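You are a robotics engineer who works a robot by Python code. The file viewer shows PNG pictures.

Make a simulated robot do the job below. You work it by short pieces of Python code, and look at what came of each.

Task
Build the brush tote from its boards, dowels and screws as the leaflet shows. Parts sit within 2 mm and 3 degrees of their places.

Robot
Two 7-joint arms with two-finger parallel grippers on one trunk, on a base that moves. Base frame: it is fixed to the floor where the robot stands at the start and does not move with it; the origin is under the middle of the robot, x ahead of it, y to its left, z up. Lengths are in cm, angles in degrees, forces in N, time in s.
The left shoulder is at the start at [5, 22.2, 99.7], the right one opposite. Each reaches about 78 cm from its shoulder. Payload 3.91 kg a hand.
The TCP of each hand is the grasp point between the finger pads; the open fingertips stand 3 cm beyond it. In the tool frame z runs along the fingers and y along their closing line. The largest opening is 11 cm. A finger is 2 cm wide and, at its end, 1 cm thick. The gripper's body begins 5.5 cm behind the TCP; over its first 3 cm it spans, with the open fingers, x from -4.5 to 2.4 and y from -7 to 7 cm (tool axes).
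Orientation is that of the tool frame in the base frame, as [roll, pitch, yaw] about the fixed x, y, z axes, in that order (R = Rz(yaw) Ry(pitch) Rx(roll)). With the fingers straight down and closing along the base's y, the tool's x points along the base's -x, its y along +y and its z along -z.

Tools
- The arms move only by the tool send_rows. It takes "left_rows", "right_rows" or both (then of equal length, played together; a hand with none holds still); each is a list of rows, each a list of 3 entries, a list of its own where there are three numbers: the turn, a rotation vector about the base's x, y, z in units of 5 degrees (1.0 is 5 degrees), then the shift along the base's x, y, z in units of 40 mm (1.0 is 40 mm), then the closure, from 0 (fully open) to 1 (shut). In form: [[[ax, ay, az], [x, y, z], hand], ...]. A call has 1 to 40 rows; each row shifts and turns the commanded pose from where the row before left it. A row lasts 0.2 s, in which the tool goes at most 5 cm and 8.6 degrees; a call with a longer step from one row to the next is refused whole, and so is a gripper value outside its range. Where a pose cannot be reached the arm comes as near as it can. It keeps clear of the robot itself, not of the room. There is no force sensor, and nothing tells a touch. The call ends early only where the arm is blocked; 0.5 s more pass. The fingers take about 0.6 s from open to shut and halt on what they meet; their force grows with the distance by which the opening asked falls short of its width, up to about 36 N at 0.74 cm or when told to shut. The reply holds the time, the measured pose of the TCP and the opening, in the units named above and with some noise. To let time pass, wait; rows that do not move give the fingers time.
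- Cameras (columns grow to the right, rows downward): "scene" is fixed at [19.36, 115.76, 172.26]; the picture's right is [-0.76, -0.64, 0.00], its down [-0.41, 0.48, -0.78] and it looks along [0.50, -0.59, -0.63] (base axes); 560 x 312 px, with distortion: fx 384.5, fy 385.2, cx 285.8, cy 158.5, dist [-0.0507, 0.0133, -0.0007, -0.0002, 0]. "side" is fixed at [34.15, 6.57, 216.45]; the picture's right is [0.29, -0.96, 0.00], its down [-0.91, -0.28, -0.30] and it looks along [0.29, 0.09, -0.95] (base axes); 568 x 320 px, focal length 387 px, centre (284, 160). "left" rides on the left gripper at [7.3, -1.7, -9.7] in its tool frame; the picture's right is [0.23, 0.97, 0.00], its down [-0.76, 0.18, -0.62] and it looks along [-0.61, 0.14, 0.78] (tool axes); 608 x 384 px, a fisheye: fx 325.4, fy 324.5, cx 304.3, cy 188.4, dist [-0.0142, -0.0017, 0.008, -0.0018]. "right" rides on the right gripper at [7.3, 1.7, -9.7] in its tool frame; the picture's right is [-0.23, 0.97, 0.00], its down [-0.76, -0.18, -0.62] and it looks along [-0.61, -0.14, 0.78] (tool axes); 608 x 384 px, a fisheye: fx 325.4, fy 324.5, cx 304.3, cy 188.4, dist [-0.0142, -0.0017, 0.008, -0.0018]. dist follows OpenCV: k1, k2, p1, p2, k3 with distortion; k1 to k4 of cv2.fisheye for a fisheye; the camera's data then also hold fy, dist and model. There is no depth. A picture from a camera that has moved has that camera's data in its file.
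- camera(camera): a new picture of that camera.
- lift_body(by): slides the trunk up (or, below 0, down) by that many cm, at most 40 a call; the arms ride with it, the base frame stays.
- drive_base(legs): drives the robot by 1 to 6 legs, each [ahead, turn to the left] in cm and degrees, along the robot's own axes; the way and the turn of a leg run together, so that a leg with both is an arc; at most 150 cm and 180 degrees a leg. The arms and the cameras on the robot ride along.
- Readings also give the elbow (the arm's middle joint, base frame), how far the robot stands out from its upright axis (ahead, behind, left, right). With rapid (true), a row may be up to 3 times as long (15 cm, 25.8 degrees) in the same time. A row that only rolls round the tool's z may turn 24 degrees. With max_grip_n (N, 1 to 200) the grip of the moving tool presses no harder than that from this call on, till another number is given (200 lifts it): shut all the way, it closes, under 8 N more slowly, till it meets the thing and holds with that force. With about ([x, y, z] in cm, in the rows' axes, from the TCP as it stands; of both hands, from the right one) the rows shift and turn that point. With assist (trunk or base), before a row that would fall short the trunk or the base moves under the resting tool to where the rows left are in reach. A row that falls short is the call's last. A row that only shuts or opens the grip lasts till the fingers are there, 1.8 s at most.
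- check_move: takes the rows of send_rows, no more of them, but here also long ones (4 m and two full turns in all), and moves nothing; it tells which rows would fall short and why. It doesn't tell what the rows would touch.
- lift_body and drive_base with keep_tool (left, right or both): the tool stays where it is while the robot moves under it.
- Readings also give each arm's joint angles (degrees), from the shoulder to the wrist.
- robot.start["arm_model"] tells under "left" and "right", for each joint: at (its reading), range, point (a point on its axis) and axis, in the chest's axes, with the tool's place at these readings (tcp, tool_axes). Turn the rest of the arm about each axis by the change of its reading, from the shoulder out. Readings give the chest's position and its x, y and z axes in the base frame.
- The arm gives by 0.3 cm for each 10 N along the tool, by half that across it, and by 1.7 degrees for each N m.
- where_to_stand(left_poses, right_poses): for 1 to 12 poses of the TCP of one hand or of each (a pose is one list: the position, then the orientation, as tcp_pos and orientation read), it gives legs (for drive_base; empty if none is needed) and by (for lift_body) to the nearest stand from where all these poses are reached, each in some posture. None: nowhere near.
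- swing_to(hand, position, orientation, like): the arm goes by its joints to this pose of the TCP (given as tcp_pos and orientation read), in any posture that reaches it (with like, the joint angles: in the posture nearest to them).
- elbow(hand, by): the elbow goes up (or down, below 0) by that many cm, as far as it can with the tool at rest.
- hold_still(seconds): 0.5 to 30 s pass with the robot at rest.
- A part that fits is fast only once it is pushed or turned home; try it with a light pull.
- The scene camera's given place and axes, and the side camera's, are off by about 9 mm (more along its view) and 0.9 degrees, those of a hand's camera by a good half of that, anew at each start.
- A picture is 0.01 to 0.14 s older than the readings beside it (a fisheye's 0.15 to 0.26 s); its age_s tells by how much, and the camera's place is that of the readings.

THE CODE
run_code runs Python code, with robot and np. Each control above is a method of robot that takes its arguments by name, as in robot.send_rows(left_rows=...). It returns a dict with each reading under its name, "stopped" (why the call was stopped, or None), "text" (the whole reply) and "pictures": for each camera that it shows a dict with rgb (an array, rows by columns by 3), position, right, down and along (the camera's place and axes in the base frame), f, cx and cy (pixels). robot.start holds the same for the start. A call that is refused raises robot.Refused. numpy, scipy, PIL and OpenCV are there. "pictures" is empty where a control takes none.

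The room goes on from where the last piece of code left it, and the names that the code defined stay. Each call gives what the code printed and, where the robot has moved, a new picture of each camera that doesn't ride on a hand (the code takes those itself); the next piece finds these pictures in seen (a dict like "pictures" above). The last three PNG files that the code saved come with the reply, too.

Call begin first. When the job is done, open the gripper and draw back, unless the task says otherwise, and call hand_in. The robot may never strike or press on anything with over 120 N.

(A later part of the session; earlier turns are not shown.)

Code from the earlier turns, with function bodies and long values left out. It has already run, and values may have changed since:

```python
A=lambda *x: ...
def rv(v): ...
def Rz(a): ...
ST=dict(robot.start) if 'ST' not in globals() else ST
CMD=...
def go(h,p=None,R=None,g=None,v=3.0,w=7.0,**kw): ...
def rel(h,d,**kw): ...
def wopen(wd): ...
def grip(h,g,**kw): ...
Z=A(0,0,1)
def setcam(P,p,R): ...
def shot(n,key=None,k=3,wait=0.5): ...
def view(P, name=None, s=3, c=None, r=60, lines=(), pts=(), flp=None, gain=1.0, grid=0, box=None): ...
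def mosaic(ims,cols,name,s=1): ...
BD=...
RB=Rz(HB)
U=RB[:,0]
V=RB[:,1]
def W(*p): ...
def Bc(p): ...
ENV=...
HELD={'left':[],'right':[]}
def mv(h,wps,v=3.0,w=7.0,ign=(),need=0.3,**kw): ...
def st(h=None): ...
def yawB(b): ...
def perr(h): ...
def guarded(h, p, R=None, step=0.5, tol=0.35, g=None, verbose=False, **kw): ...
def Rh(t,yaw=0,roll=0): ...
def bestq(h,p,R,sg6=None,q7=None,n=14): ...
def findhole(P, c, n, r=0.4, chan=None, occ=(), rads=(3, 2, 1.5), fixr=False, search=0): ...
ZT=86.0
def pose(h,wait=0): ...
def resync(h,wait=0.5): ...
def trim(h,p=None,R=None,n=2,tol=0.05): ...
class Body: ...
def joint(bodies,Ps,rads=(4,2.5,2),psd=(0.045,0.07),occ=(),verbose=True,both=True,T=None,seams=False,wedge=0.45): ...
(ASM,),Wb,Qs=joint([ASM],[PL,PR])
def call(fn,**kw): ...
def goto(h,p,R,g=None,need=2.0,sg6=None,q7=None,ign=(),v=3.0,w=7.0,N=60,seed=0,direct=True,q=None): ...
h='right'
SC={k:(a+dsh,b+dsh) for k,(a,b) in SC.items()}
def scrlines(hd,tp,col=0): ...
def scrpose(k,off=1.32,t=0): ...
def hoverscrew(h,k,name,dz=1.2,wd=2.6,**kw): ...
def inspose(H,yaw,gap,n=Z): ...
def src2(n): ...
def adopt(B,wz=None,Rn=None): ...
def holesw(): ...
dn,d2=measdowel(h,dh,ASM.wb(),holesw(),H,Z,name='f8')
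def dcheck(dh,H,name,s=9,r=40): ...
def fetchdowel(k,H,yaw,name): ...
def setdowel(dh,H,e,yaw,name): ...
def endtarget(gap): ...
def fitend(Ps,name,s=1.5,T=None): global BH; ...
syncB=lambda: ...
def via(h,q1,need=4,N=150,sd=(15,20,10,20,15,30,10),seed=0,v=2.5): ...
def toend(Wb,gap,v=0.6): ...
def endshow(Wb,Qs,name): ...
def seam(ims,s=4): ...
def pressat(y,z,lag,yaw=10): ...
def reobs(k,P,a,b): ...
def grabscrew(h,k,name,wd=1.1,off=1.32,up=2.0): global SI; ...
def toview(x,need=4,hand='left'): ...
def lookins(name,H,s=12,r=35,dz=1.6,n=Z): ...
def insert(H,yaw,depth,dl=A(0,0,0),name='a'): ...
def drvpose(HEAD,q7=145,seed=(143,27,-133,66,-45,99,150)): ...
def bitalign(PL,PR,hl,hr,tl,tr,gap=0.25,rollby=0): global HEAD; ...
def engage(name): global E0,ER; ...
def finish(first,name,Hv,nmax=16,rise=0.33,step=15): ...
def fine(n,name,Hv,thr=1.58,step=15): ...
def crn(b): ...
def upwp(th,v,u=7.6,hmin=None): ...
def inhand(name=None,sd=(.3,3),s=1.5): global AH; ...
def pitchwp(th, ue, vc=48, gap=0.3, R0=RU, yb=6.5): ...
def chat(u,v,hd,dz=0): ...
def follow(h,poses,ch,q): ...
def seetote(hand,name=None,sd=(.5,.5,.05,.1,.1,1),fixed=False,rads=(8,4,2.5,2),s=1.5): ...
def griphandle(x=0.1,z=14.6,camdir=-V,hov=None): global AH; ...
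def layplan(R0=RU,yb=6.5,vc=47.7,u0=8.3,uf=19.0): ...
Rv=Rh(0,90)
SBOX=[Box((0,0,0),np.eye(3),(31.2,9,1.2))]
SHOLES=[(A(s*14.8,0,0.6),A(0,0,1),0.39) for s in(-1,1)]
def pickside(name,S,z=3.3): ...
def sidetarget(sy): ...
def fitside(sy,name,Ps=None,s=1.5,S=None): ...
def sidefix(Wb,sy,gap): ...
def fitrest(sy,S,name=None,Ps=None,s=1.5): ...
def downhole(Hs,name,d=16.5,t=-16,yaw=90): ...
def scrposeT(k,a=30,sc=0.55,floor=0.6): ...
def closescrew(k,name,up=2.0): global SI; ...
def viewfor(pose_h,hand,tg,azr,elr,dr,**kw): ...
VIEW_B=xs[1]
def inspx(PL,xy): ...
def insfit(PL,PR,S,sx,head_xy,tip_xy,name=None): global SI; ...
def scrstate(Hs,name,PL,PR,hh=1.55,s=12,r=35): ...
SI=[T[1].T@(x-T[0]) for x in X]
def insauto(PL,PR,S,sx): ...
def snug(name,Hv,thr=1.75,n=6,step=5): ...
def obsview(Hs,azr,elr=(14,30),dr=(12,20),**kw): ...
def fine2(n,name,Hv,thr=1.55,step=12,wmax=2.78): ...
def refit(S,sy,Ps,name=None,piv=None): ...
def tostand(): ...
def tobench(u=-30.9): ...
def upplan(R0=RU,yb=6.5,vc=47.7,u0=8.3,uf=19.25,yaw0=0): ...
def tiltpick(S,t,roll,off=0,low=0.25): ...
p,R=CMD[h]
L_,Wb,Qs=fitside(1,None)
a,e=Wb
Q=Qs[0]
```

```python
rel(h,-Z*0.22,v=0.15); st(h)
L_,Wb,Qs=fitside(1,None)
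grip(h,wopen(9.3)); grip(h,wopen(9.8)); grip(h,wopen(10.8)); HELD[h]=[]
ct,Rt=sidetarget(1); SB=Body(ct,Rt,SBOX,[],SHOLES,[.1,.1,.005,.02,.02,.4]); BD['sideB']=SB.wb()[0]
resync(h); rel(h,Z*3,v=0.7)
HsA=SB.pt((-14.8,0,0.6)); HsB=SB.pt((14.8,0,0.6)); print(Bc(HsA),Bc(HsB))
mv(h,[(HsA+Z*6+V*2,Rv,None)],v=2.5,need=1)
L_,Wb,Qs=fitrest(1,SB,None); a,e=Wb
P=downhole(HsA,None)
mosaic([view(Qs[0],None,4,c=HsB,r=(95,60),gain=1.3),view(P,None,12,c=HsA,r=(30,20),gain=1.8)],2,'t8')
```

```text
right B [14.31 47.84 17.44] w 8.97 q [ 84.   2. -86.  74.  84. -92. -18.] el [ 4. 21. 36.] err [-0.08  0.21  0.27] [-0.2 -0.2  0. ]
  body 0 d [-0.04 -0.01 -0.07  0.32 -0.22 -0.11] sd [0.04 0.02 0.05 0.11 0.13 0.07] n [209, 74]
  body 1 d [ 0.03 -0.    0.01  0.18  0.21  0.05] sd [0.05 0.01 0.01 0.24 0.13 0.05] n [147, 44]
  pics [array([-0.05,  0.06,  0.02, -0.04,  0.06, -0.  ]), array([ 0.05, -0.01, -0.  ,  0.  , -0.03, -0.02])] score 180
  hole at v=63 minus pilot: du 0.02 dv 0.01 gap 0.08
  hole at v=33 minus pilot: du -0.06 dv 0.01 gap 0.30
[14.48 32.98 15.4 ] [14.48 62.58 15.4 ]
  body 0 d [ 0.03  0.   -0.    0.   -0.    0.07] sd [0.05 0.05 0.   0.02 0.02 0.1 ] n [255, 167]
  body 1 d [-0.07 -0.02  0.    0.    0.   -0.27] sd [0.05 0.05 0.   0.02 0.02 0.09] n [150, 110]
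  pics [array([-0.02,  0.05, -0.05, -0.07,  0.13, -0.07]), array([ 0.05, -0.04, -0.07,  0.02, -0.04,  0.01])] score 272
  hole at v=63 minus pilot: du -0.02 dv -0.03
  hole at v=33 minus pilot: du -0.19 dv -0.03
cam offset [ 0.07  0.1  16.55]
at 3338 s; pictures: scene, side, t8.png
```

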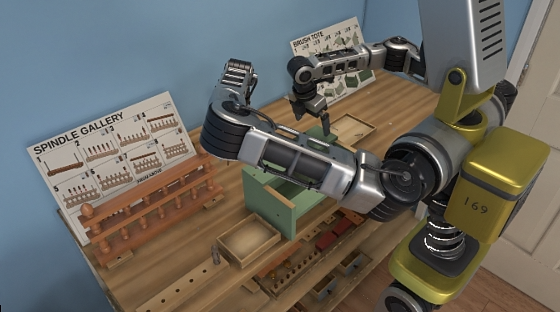

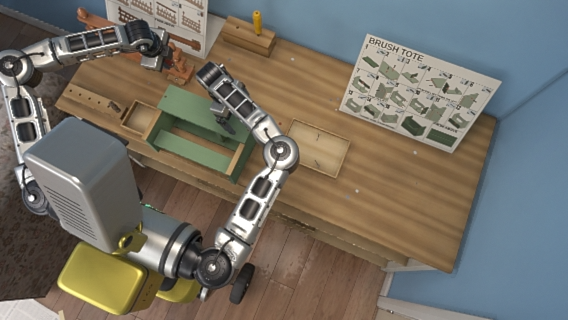

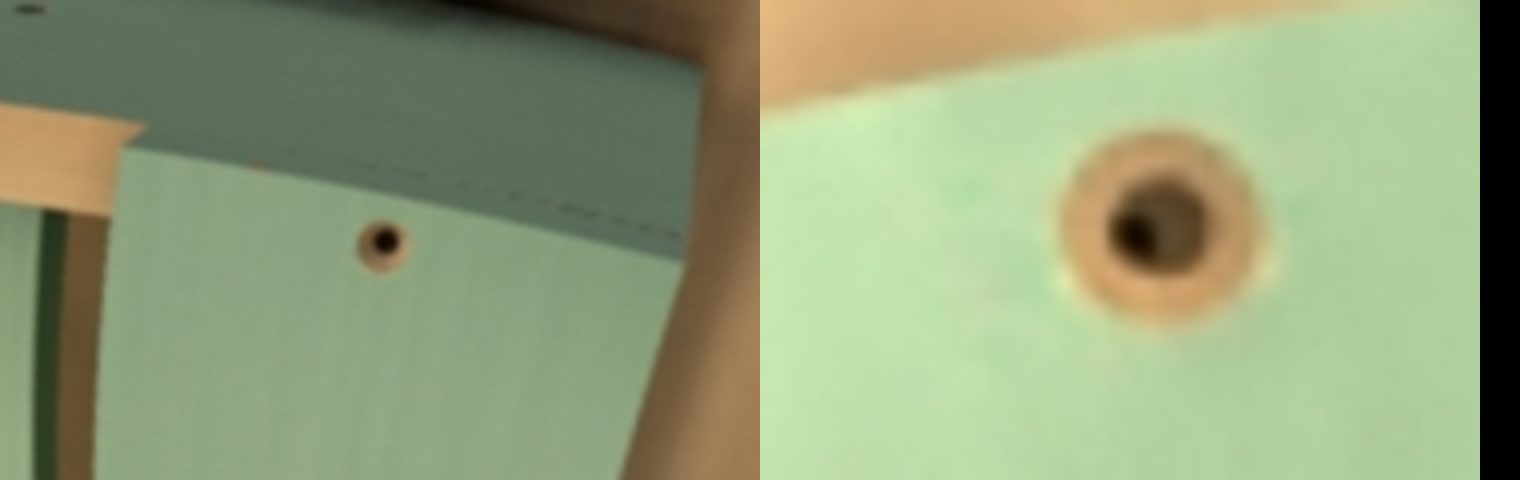

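```python
SBm=Body(e.c-(a.c-ASM.c),e.R,SBOX,[],SHOLES,SB.sd); BD['sideB']=SBm.wb()[0]
Hn=SBm.pt((-14.8,0,0.6)); print(Bc(Hn))
R=Rh(-16,90); tipc=Hn+V*3.9+U*0.45; tipc[2]=ZT+15.4-0.35
pN=tipc-R@A(0,0,3)
grip(h,wopen(11))
mv(h,[(pN+Z*1.6,R,None)],v=0.8,need=0.2); trim(h,pN+Z*1.6,R)
guarded(h,pN,R,step=0.4,tol=0.25,verbose=True); st(h)
def holepos():
    P=shot(h,k=4); P=setcam(P,*T0_); r=findhole(P,Hn+dn,Z,r=0.39,rads=(4,2,1.5)); return r[0],P
T0_=pose(h,0.5); dn=A(0,0,0); H0,P0=holepos(); print(Bc(H0))
log=[]
for w in (10.4,10.2,10.05):
    grip(h,wopen(w)); H1,P=holepos(); d=(H1-H0)@RB; dn=H1-H0; log.append((w,ST[h+'_grip_width'],d.round(3))); print(log[-1])
    if d[0]>0.03: break
view(P,'t9',12,c=H1,r=(30,20),gain=1.8)
```

```text
[14.31 32.94 15.4 ]
  near: fing/sideB 1.2@0
  lag [0.01, 0.1, 0.06, 0.08]
right B [14.93 37.83 17.9 ] w 10.73 q [  90.   10.  -94.   82.   85. -102.  -19.] el [ 4. 17. 38.] err [ 0.17  0.16 -0.03] [-0.   0.1  0.3]
[14.28 33.01 15.4 ]
(10.4, 10.33, array([0.01, 0.  , 0.  ]))
(10.2, 10.13, array([-0.01, -0.01,  0.  ]))
(10.05, 10.09, array([-0.03, -0.02,  0.  ]))
at 3348 s; pictures: scene, side, t9.png
```

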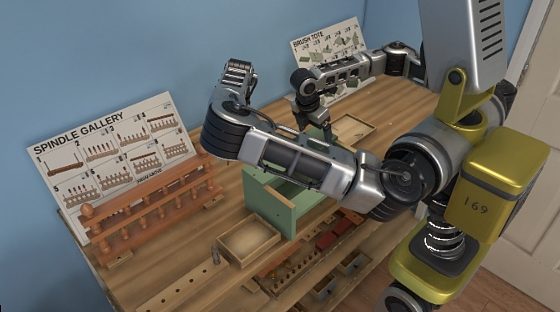

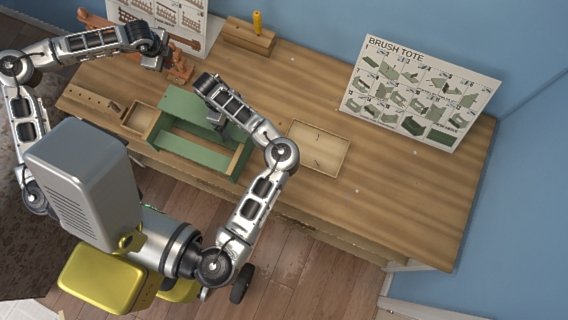

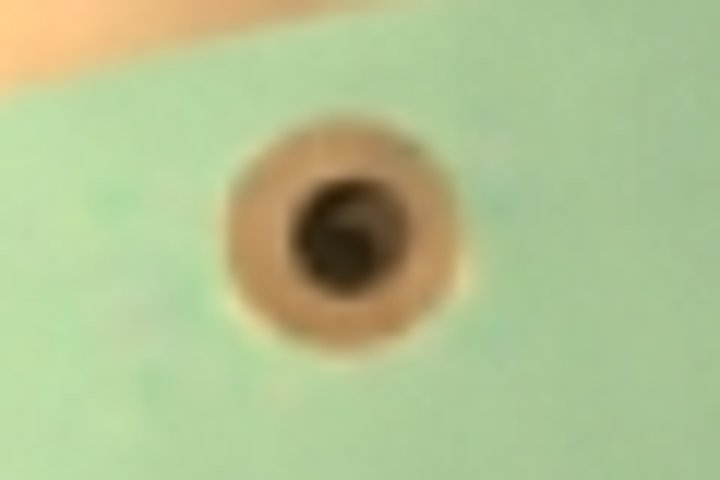

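```python
def relside(S,sy,P):
    L_,Wb,Qs=joint([Body(ASM.c,ASM.R,ASM.boxes,ASM.rods,[],[.15,.15,.005,.02,.02,.4]),Body(S.c,S.R,SBOX,[],SHOLES,[.15,.1,.005,.02,.02,.4])],[P],psd=(0.08,0.15),verbose=False)
    a,e=Wb; return (e.pt((-14.8,0,-0.6))-min([a.pt((t*14.8,sy*6.5,3.69)) for t in(-1,1)],key=lambda c:c@V))@RB,Qs[0],Wb
d,Q,Wb=relside(SBm,1,shot(h,k=4)); print('now',d.round(3)); d0=d[0]
for w in (9.95,9.85,9.75):
    grip(h,wopen(w)); P=shot(h,k=4); d,Q,Wb=relside(SBm,1,P); P=setcam(P,*T0_); r=findhole(P,Hn+dn,Z,r=0.39,rads=(4,2,1.5)); dn=r[0]-H0; print(w,ST[h+'_grip_width'],d.round(3),(dn@RB).round(3))
    if d[0]>-0.045: break
mosaic([view(Q,None,1.5,lines=Wb[0].lines(Q,1)+Wb[1].lines(Q,0),gain=1.2),view(P,None,12,c=r[0],r=(30,20),gain=2.2)],2,'u1')
```

```text
now [-0.15 -0.02  0.01]
9.95 9.94 [-0.13 -0.02  0.01] [-0.05 -0.07  0.  ]
9.85 9.88 [-0.05 -0.02  0.01] [ 0.02 -0.13  0.  ]
9.75 9.76 [ 0.02 -0.    0.01] [ 0.1  -0.19  0.  ]
at 3353 s; pictures: scene, side, u1.png
```

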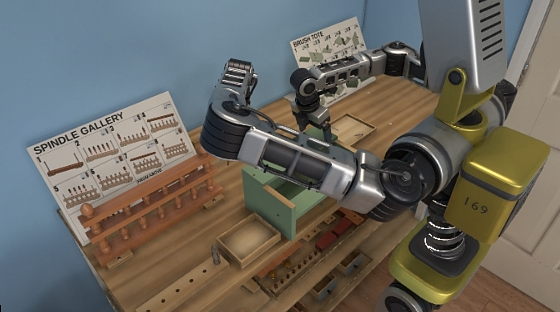

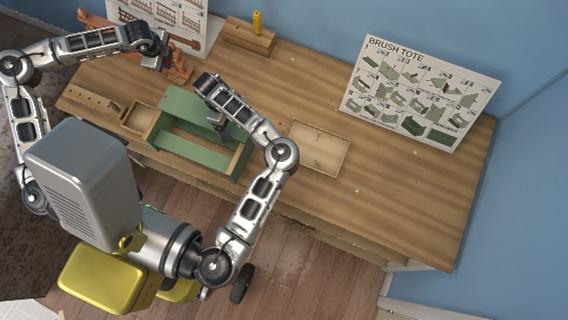

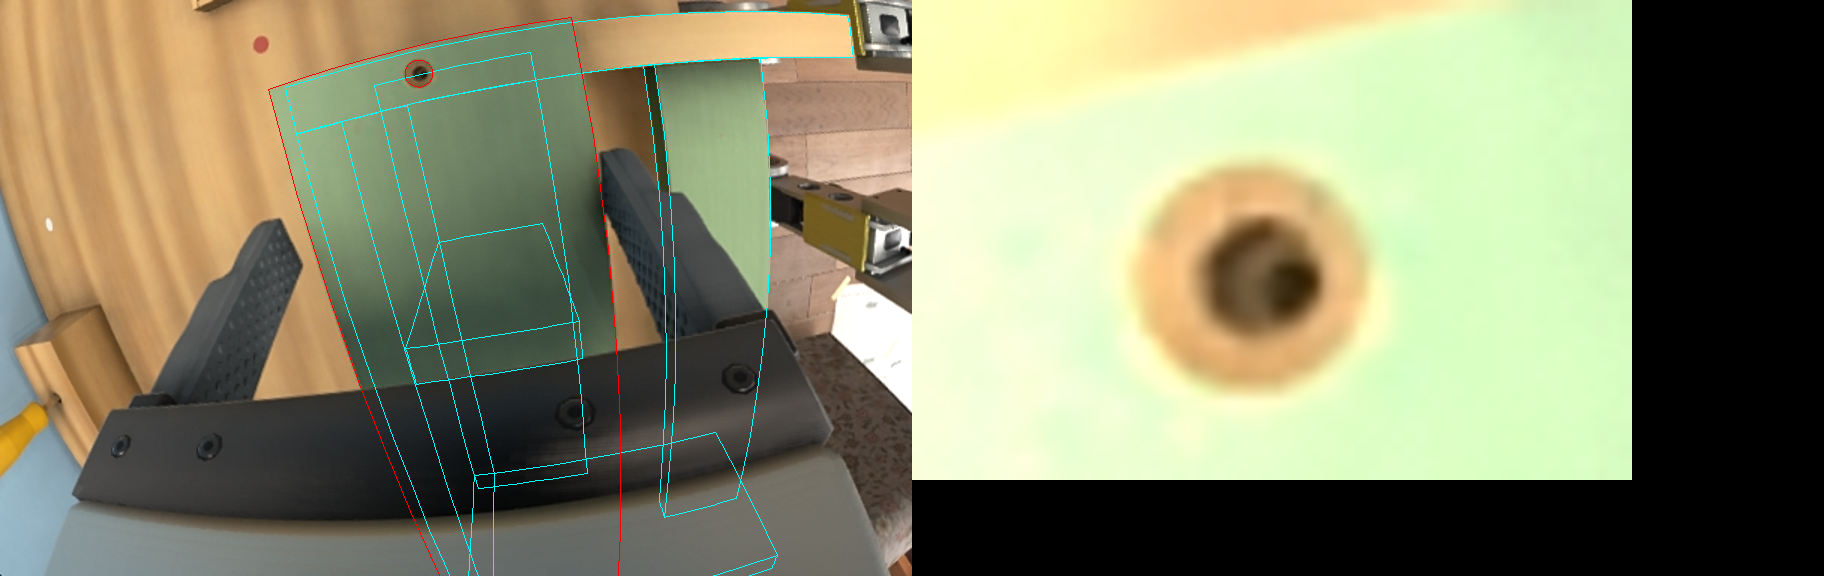

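```python
grip(h,wopen(10.8)); resync(h); rel(h,Z*2.5,v=0.7)
SB=Body(ct,Rt,SBOX,[],SHOLES,SB.sd); BD['sideB']=SB.wb()[0]
P=downhole(HsA,None); PL=shot('left')
L_,Wb,Qs=fitrest(1,SB,None,[PL,P]); a,e=Wb
mosaic([view(Qs[0],None,4,c=HsB,r=(95,60),gain=1.3),view(P,None,12,c=HsA,r=(30,20),gain=1.8)],2,'u2')
```

```text
cam offset [ 0.03 -0.03 16.66]
  body 0 d [ 0.01 -0.02 -0.   -0.   -0.01  0.03] sd [0.05 0.05 0.   0.02 0.02 0.1 ] n [232, 99]
  body 1 d [-0.01 -0.05  0.   -0.    0.   -0.01] sd [0.05 0.05 0.   0.02 0.02 0.1 ] n [154, 85]
  pics [array([-0.01,  0.06, -0.06, -0.1 ,  0.19, -0.03]), array([ 0.02, -0.02, -0.13,  0.11,  0.05, -0.02])] score 221
  hole at v=63 minus pilot: du -0.00 dv -0.03
  hole at v=33 minus pilot: du -0.02 dv -0.03
at 3359 s; pictures: scene, side, u2.png
```

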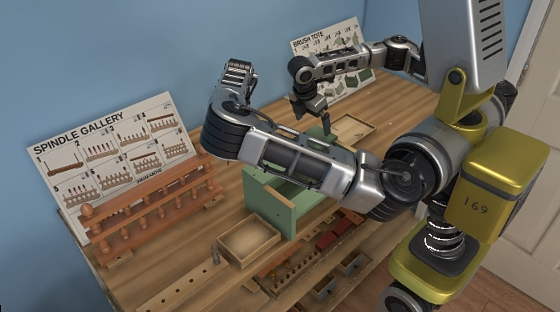

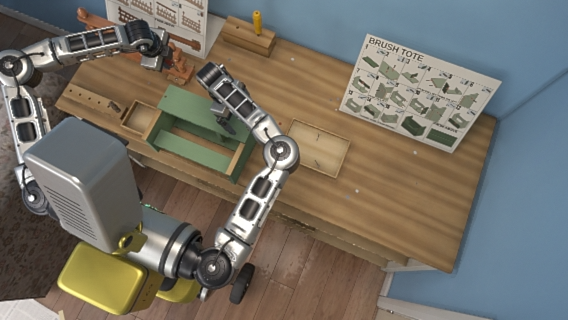

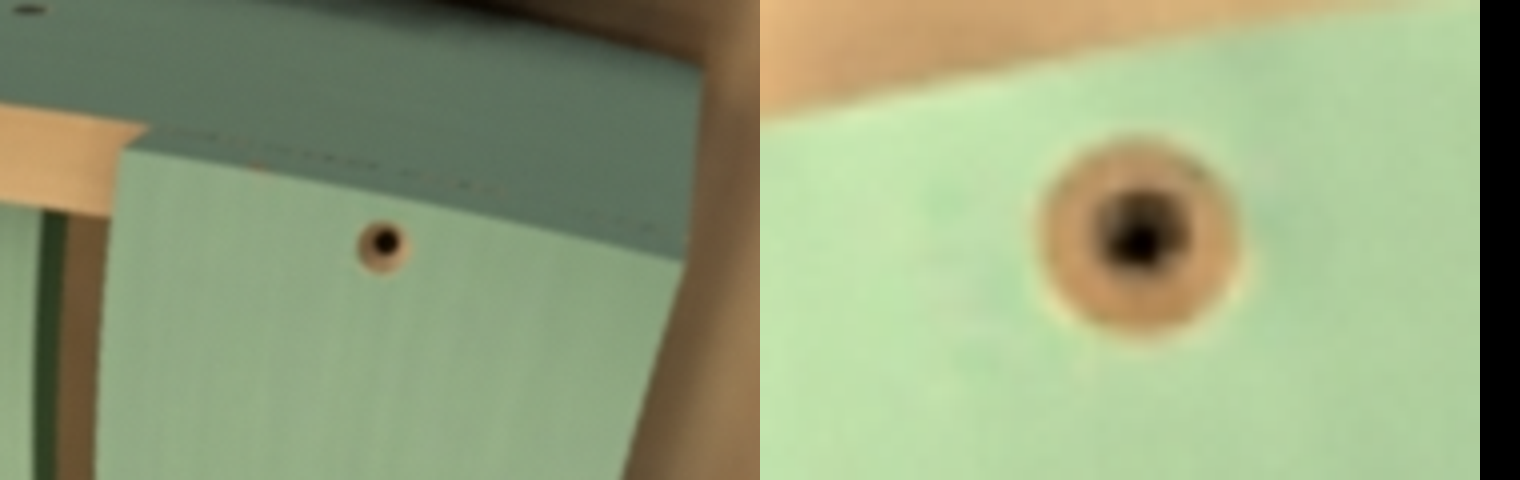

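```python
SB=Body(e.c-(a.c-ASM.c),e.R,SBOX,[],SHOLES,SB.sd); BD['sideB']=SB.wb()[0]
HsA=SB.pt((-14.8,0,0.6)); HsB=SB.pt((14.8,0,0.6)); print(Bc(HsA),Bc(HsB))
p,R=CMD[h]; mv(h,[(p+Z*3-V*10,R,wopen(2.6))],v=2.5)
p,R=scrpose('s4'); print(Bc(p),(RB.T@R).round(2))
goto(h,p+Z*9,R,wopen(2.6),need=3,sg6=-1); st(h)
P=hoverscrew(h,'s4','u3'); st(h)
```

```text
[14.46 32.95 15.4 ] [14.47 62.55 15.4 ]
[17.77  9.15  3.4 ] [[-0.24 -0.97  0.  ]
 [-0.97  0.24  0.  ]
 [ 0.    0.   -1.  ]]
right B [17.74  9.15 12.4 ] w 2.6 q [ 86.  56. -97.  87.  88. -80. -45.] el [-7. -4. 37.] err [-0.03  0.    0.  ] [-0.2 -0.1  0.1]
  near: fing/table 1.7@1
right B [17.74  9.17  4.69] w 2.6 q [  78.   52. -100.   80.   86.  -70.  -47.] el [-6. -2. 34.] err [-0.03  0.02  0.09] [0.2 0.3 0.1]
at 3365 s; pictures: scene, side, u3.png
```

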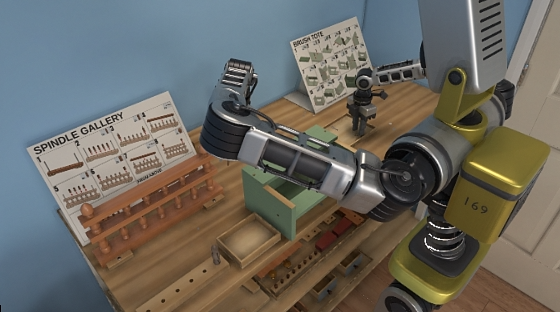

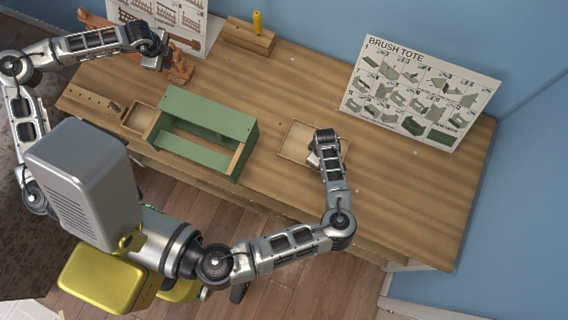

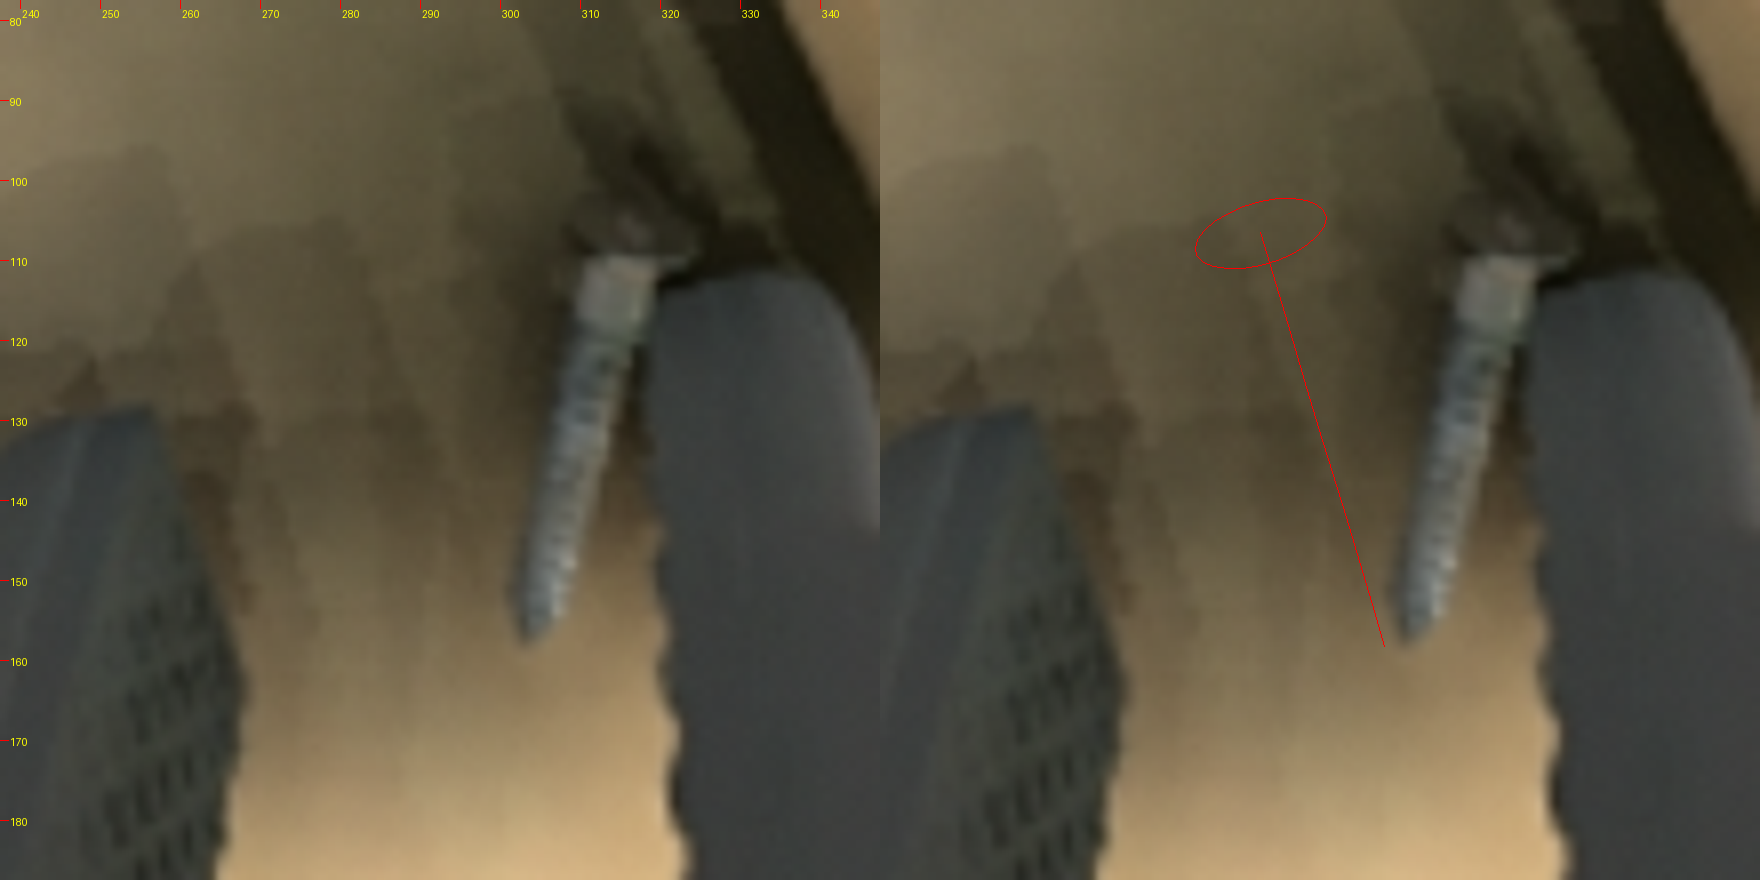

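```python
reobs('s4',P,(630,230),(528,648)); print(Bc(SC['s4'][0]),Bc(SC['s4'][1]))
t=ENV['tray']; print(Bc(t.c),t.d,yawB(t))
def rect(b,du,w): return [b.pt((sx*(b.d[0]/2-du),sy*(b.d[1]/2-du),0))*A(1,1,0)+A(0,0,ZT+w) for sx,sy in((-1,-1),(1,-1),(1,1),(-1,1),(-1,-1))]
view(P,'u4',3,lines=[(rect(t,0,1.7),0),(rect(t,0.6,1.7),1),(rect(t,0.6,0.6),2)],gain=1.5,box=(100,0,560,300),grid=20)
```

```text
s4 moved [-1.26  0.61  0.  ] [-0.13  0.08  0.  ] len 3.06
[16.2   8.48  0.98] [18.06 10.9   0.72]
[21.9  12.45  0.85] [15.  22.2  1.7] 2.0068717901961425e-16
at 3365 s; pictures: u4.png
```

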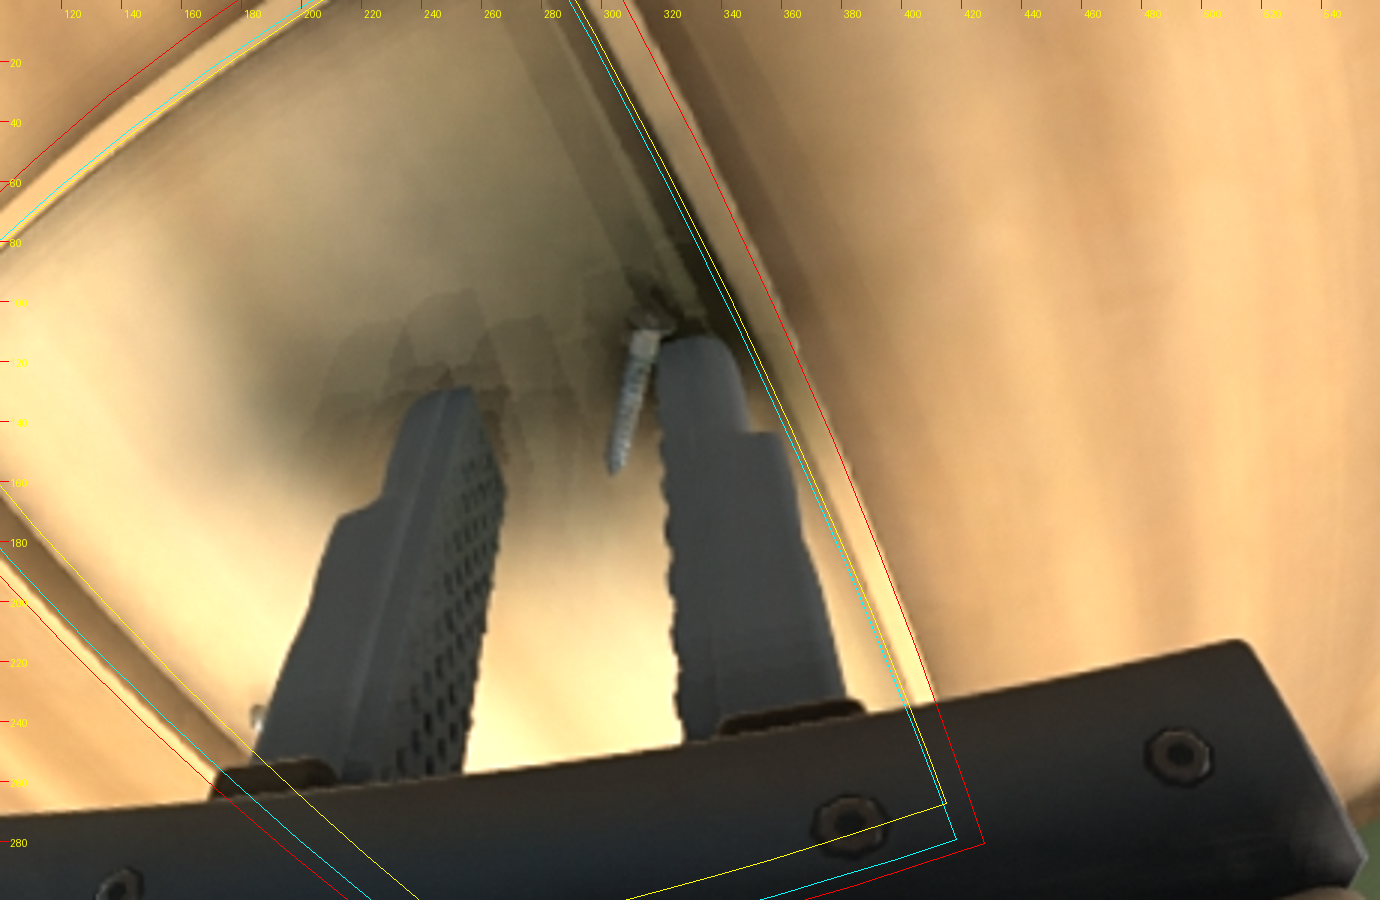

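```python
p,R=scrpose('s4',1.75); go(h,A(*p[:2],ZT+5.0),R,g=wopen(1.3),v=0.7,w=4); trim(h,A(*p[:2],ZT+5.0),R)
P=grabscrew(h,'s4','u5',wd=1.2,off=1.75,up=0.6)
Rn=Rh(0,0); pn=W(20.3,9.5,4.3)
go(h,pn,Rn,v=0.7,w=5); trim(h,pn,Rn,n=1)
ok=guarded(h,pn-Z*0.85,Rn,step=0.12,tol=0.1,verbose=True); T=pose(h,0.5); print(Bc(T[0]))
rel(h,Z*0.08,v=0.3); grip(h,wopen(0.55),max_grip_n=200); grip(h,wopen(1.0)); grip(h,wopen(2.6))
SC['s4']=tuple(A(*(T[0]+T[1]@x)[:2],ZT+w) for x,w in zip(SI,(0.98,0.72)))
resync(h); rel(h,Z*1.2,v=0.5); call('hold_still',seconds=2.0)
P=shot(h); hd,tp=SC['s4']; c=(hd+tp)/2
mosaic([view(P,None,8,c=c,r=55,flp=False,gain=1.4,grid=10),view(P,None,8,c=c,r=55,flp=False,gain=1.4,lines=scrlines(hd,tp))],2,'u6')
```

```text
contact: step 4/6 lag [0.03, 0.02, 0.1, 0.2]
touch at [17.25  9.86  3.64] want [17.27  9.87  3.6 ]
w 0.27 [17.28  9.93  3.55]
w 0.27 [array([1.82, 0.  , 2.57]), array([-1.24,  0.  ,  2.83])]
  contact: step 1/8 lag [0.16]
[20.32  9.53  4.23]
at 3388 s; pictures: scene, side, u5.png, u6.png
```

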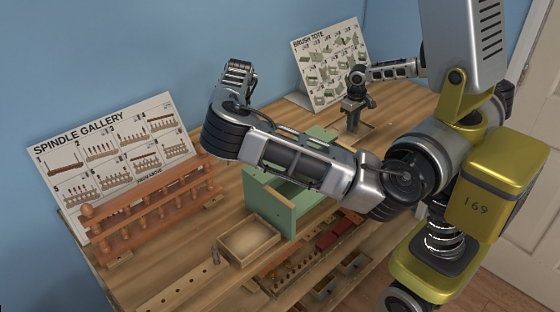

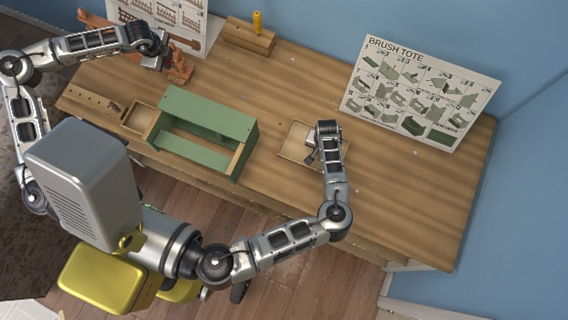

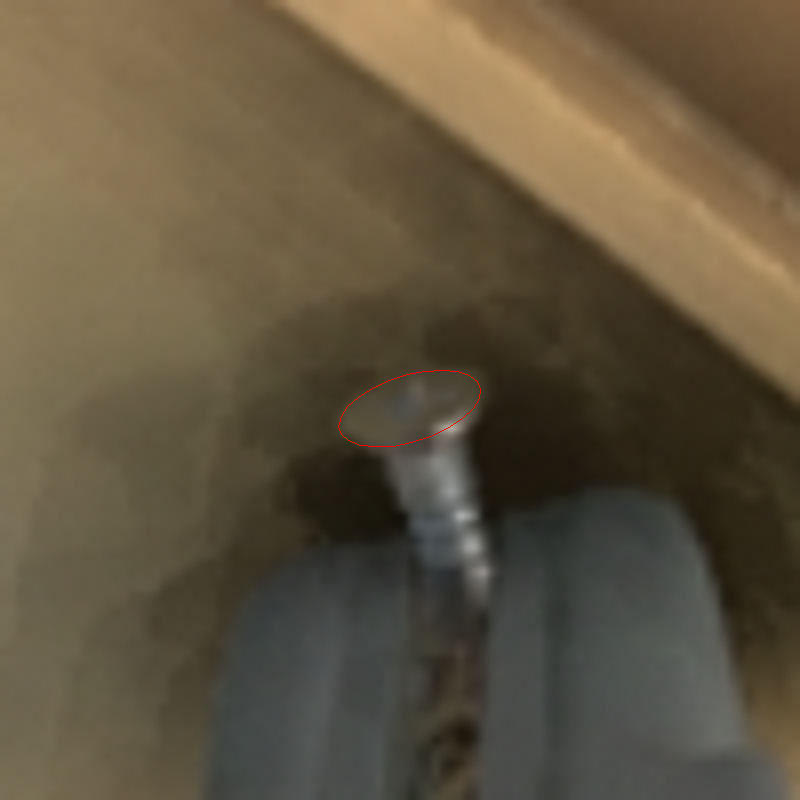

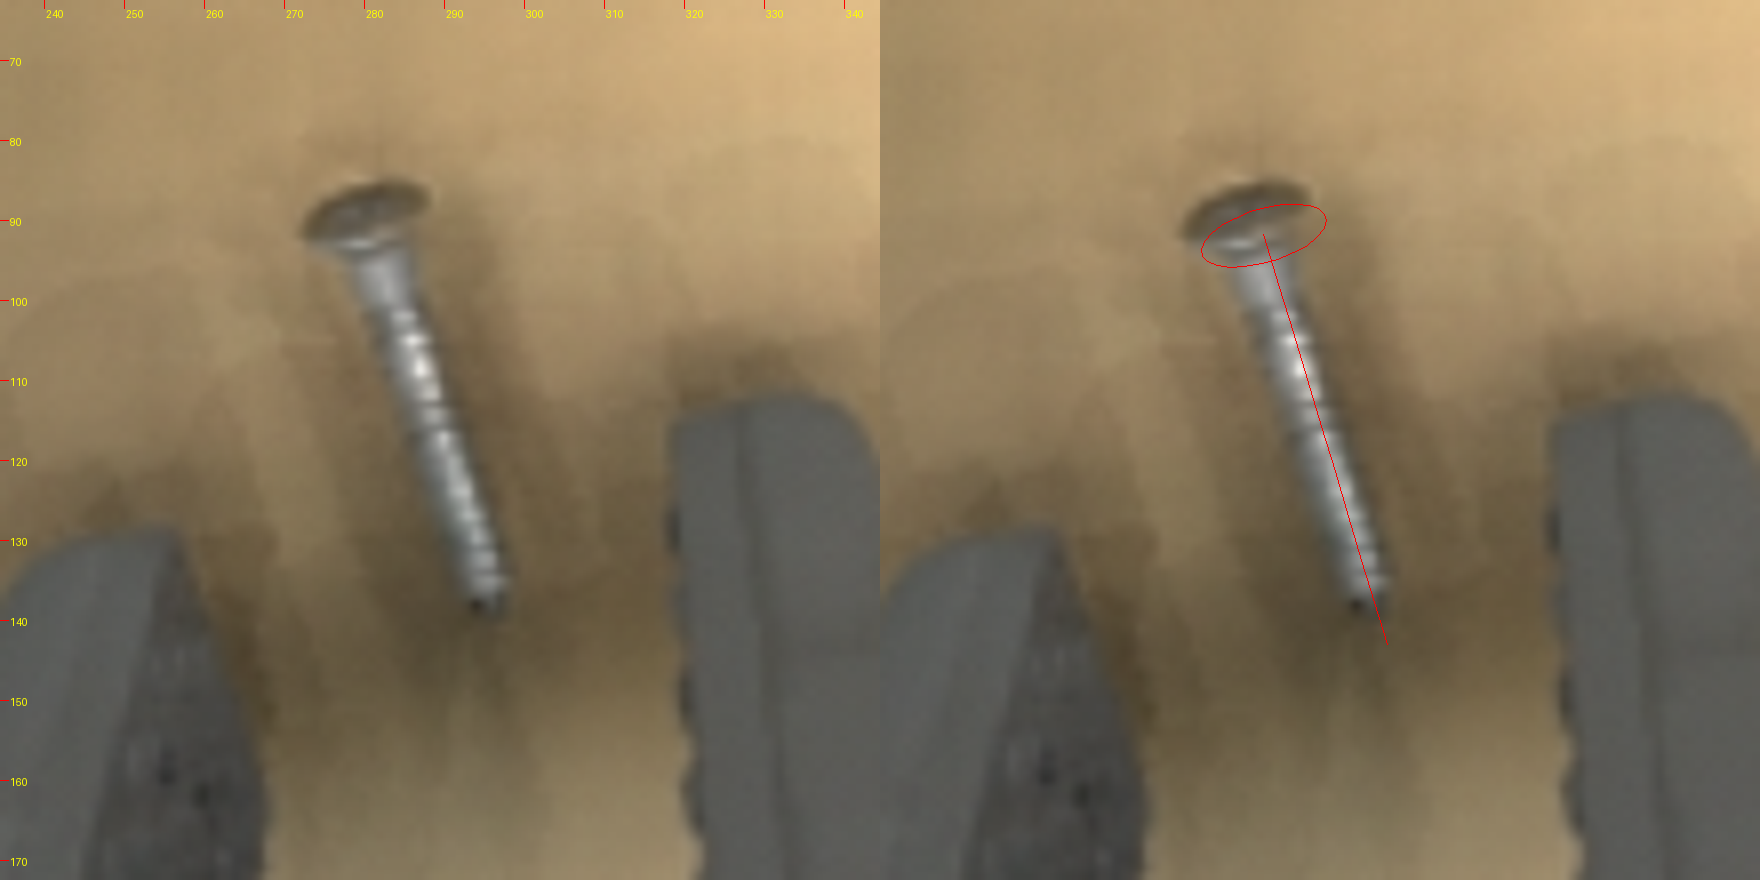

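```python
reobs('s4',P,(367,211),(492,620))
p,R=scrposeT('s4',sc=0.58)
mv(h,[(p+Z*2.5,R,None),(p+Z*1.1,R,wopen(1.6))],ign=('tray',),v=1.0,w=5,need=0.5); trim(h,p+Z*1.1,R,n=2)
go(h,p+Z*0.8,R,g=wopen(1.2),v=0.5); go(h,p+Z*0.3,R,v=0.5); trim(h,p+Z*0.3,R,n=1); print(perr(h)@RB)
ok=guarded(h,p-Z*0.4,R,step=0.1,tol=0.13,verbose=True); T=pose(h,0.5); print(ok,'touch at',Bc(T[0]),'want',Bc(p),'cmd',Bc(CMD[h][0]))
P=shot(h); hd,tp=SC['s4']; c=(hd+tp)/2
fl=[([P['tool'][0]+P['tool'][1]@A(x,s*0.6,z) for x,z in((1,0),(1,3),(-1,3))],1) for s in(-1,1)]
mosaic([view(P,None,10,c=c,r=40,flp=False,gain=1.4,grid=10),view(P,None,10,c=c,r=40,flp=False,gain=1.4,lines=scrlines(hd,tp)+fl)],2,'u7')
```

```text
s4 moved [-0.17 -0.06  0.  ] [-0.2  -0.05  0.  ] len 3.03
  near: fing/table 1.8@1
[0.04 0.18 0.03]
  contact: step 5/7 lag [-0.1, -0.06, 0.03, 0.08, 0.17]
False touch at [18.21  9.44  3.72] want [18.27  9.47  3.7 ] cmd [18.27  9.47  3.5 ]
at 3397 s; pictures: scene, side, u7.png
```

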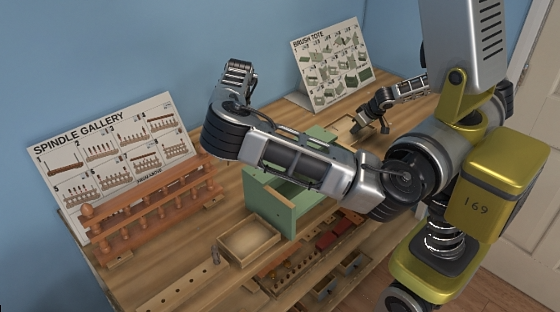

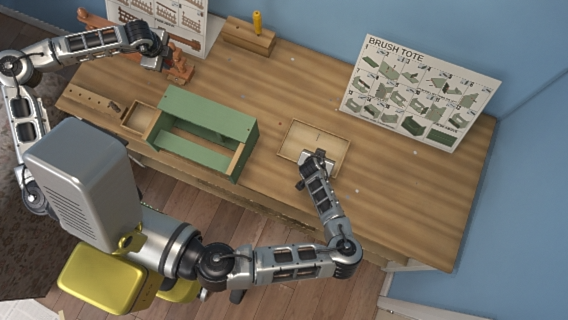

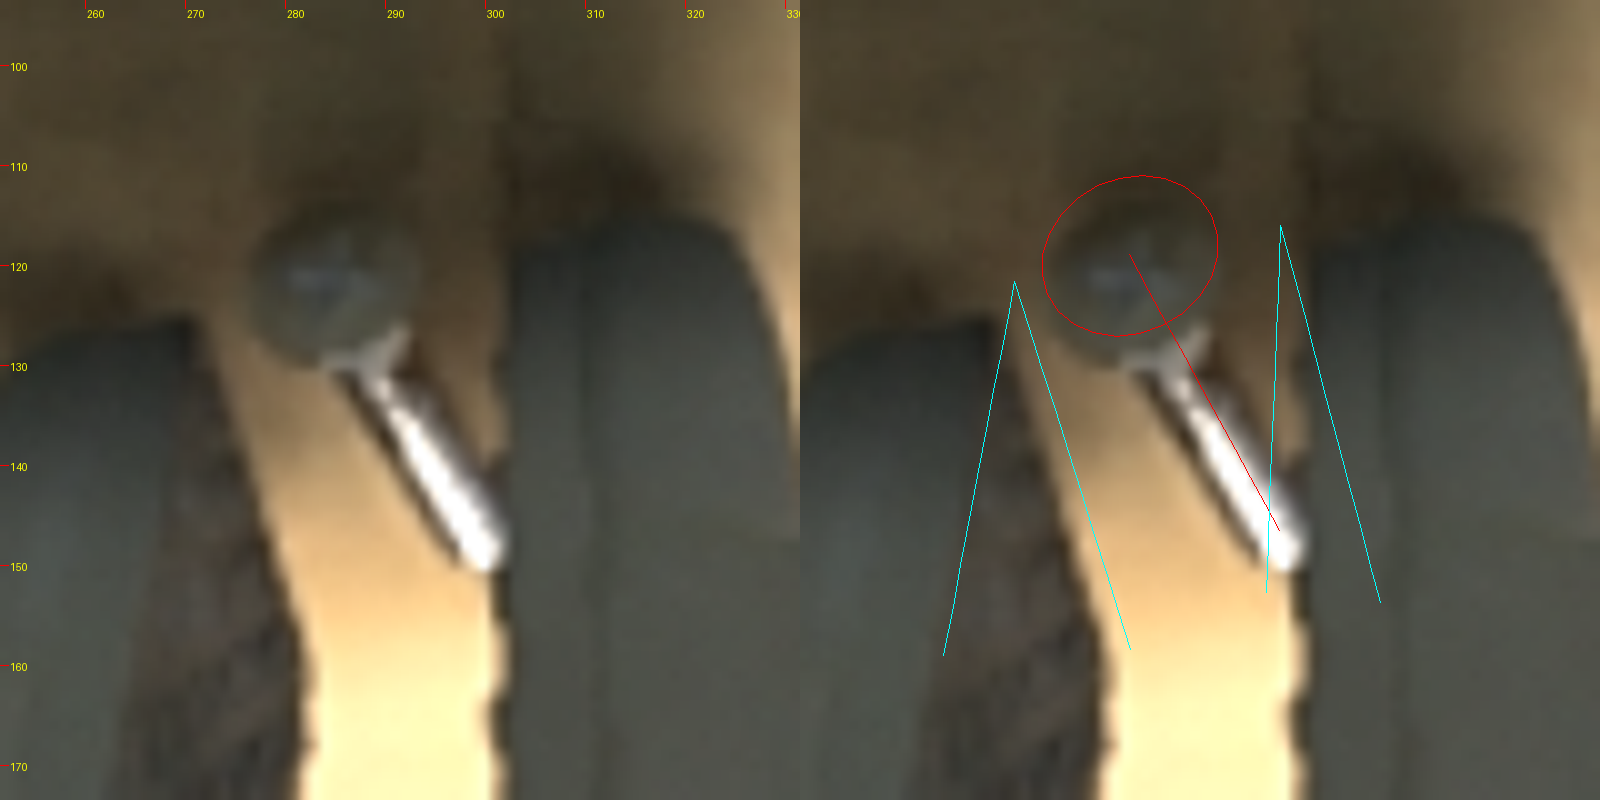

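```python
P=closescrew('s4','u8',2.5); del SC['s4']
assert 0.2<ST[h+'_grip_width']<0.45
SI=[A(1.25,0,2.27),A(-1.21,0,4.01)]
rel(h,Z*13,v=2)
toview((0,VIEW_B[1]+Z*1.2+U*0.25,VIEW_B[2],VIEW_B[3]),need=4)
YI=45; p,R=inspose(HsB,YI,6.0)
q=bestq(h,p,R,-1); goto(h,p,R,need=4,sg6=-1,q=q,v=2.5); st(h)
p,R=inspose(HsB,YI,1.0); mv(h,[(p,R,None)],v=1.2,need=1); trim(h,p,R); st(h)
PL=lookins('u9',HsB,s=11,r=42,dz=2.0); PR=shot(h)
```

```text
w 0.25 [18.22  9.38  3.63]
w 0.25 [array([1.23, 0.  , 2.35]), array([-1.25,  0.  ,  4.08])]
left B [17.39 73.65 18.68] w 2.65 q [  98.   79. -112.  102.  -59.   36.  164.] el [-18.  93.  39.] err [ 0.05 -0.19  0.01] [ 0.2 -0.2  0.3]
right B [12.53 60.8  24.76] w 0.25 q [ 121.   -9. -122.  100.   42.  -35.  -75.] el [-0. 26. 52.] err [-0.12  0.08  0.05] [-0.   0.3  0.1]
  near: fing/sideB 1.8@0
right B [12.56 60.85 19.62] w 0.25 q [ 112.  -10. -124.   98.   33.  -39.  -71.] el [ 1. 27. 48.] err [-0.08  0.12 -0.09] [-0.2  0.   0.1]
at 3419 s; pictures: scene, side, u8.png, u9.png
```

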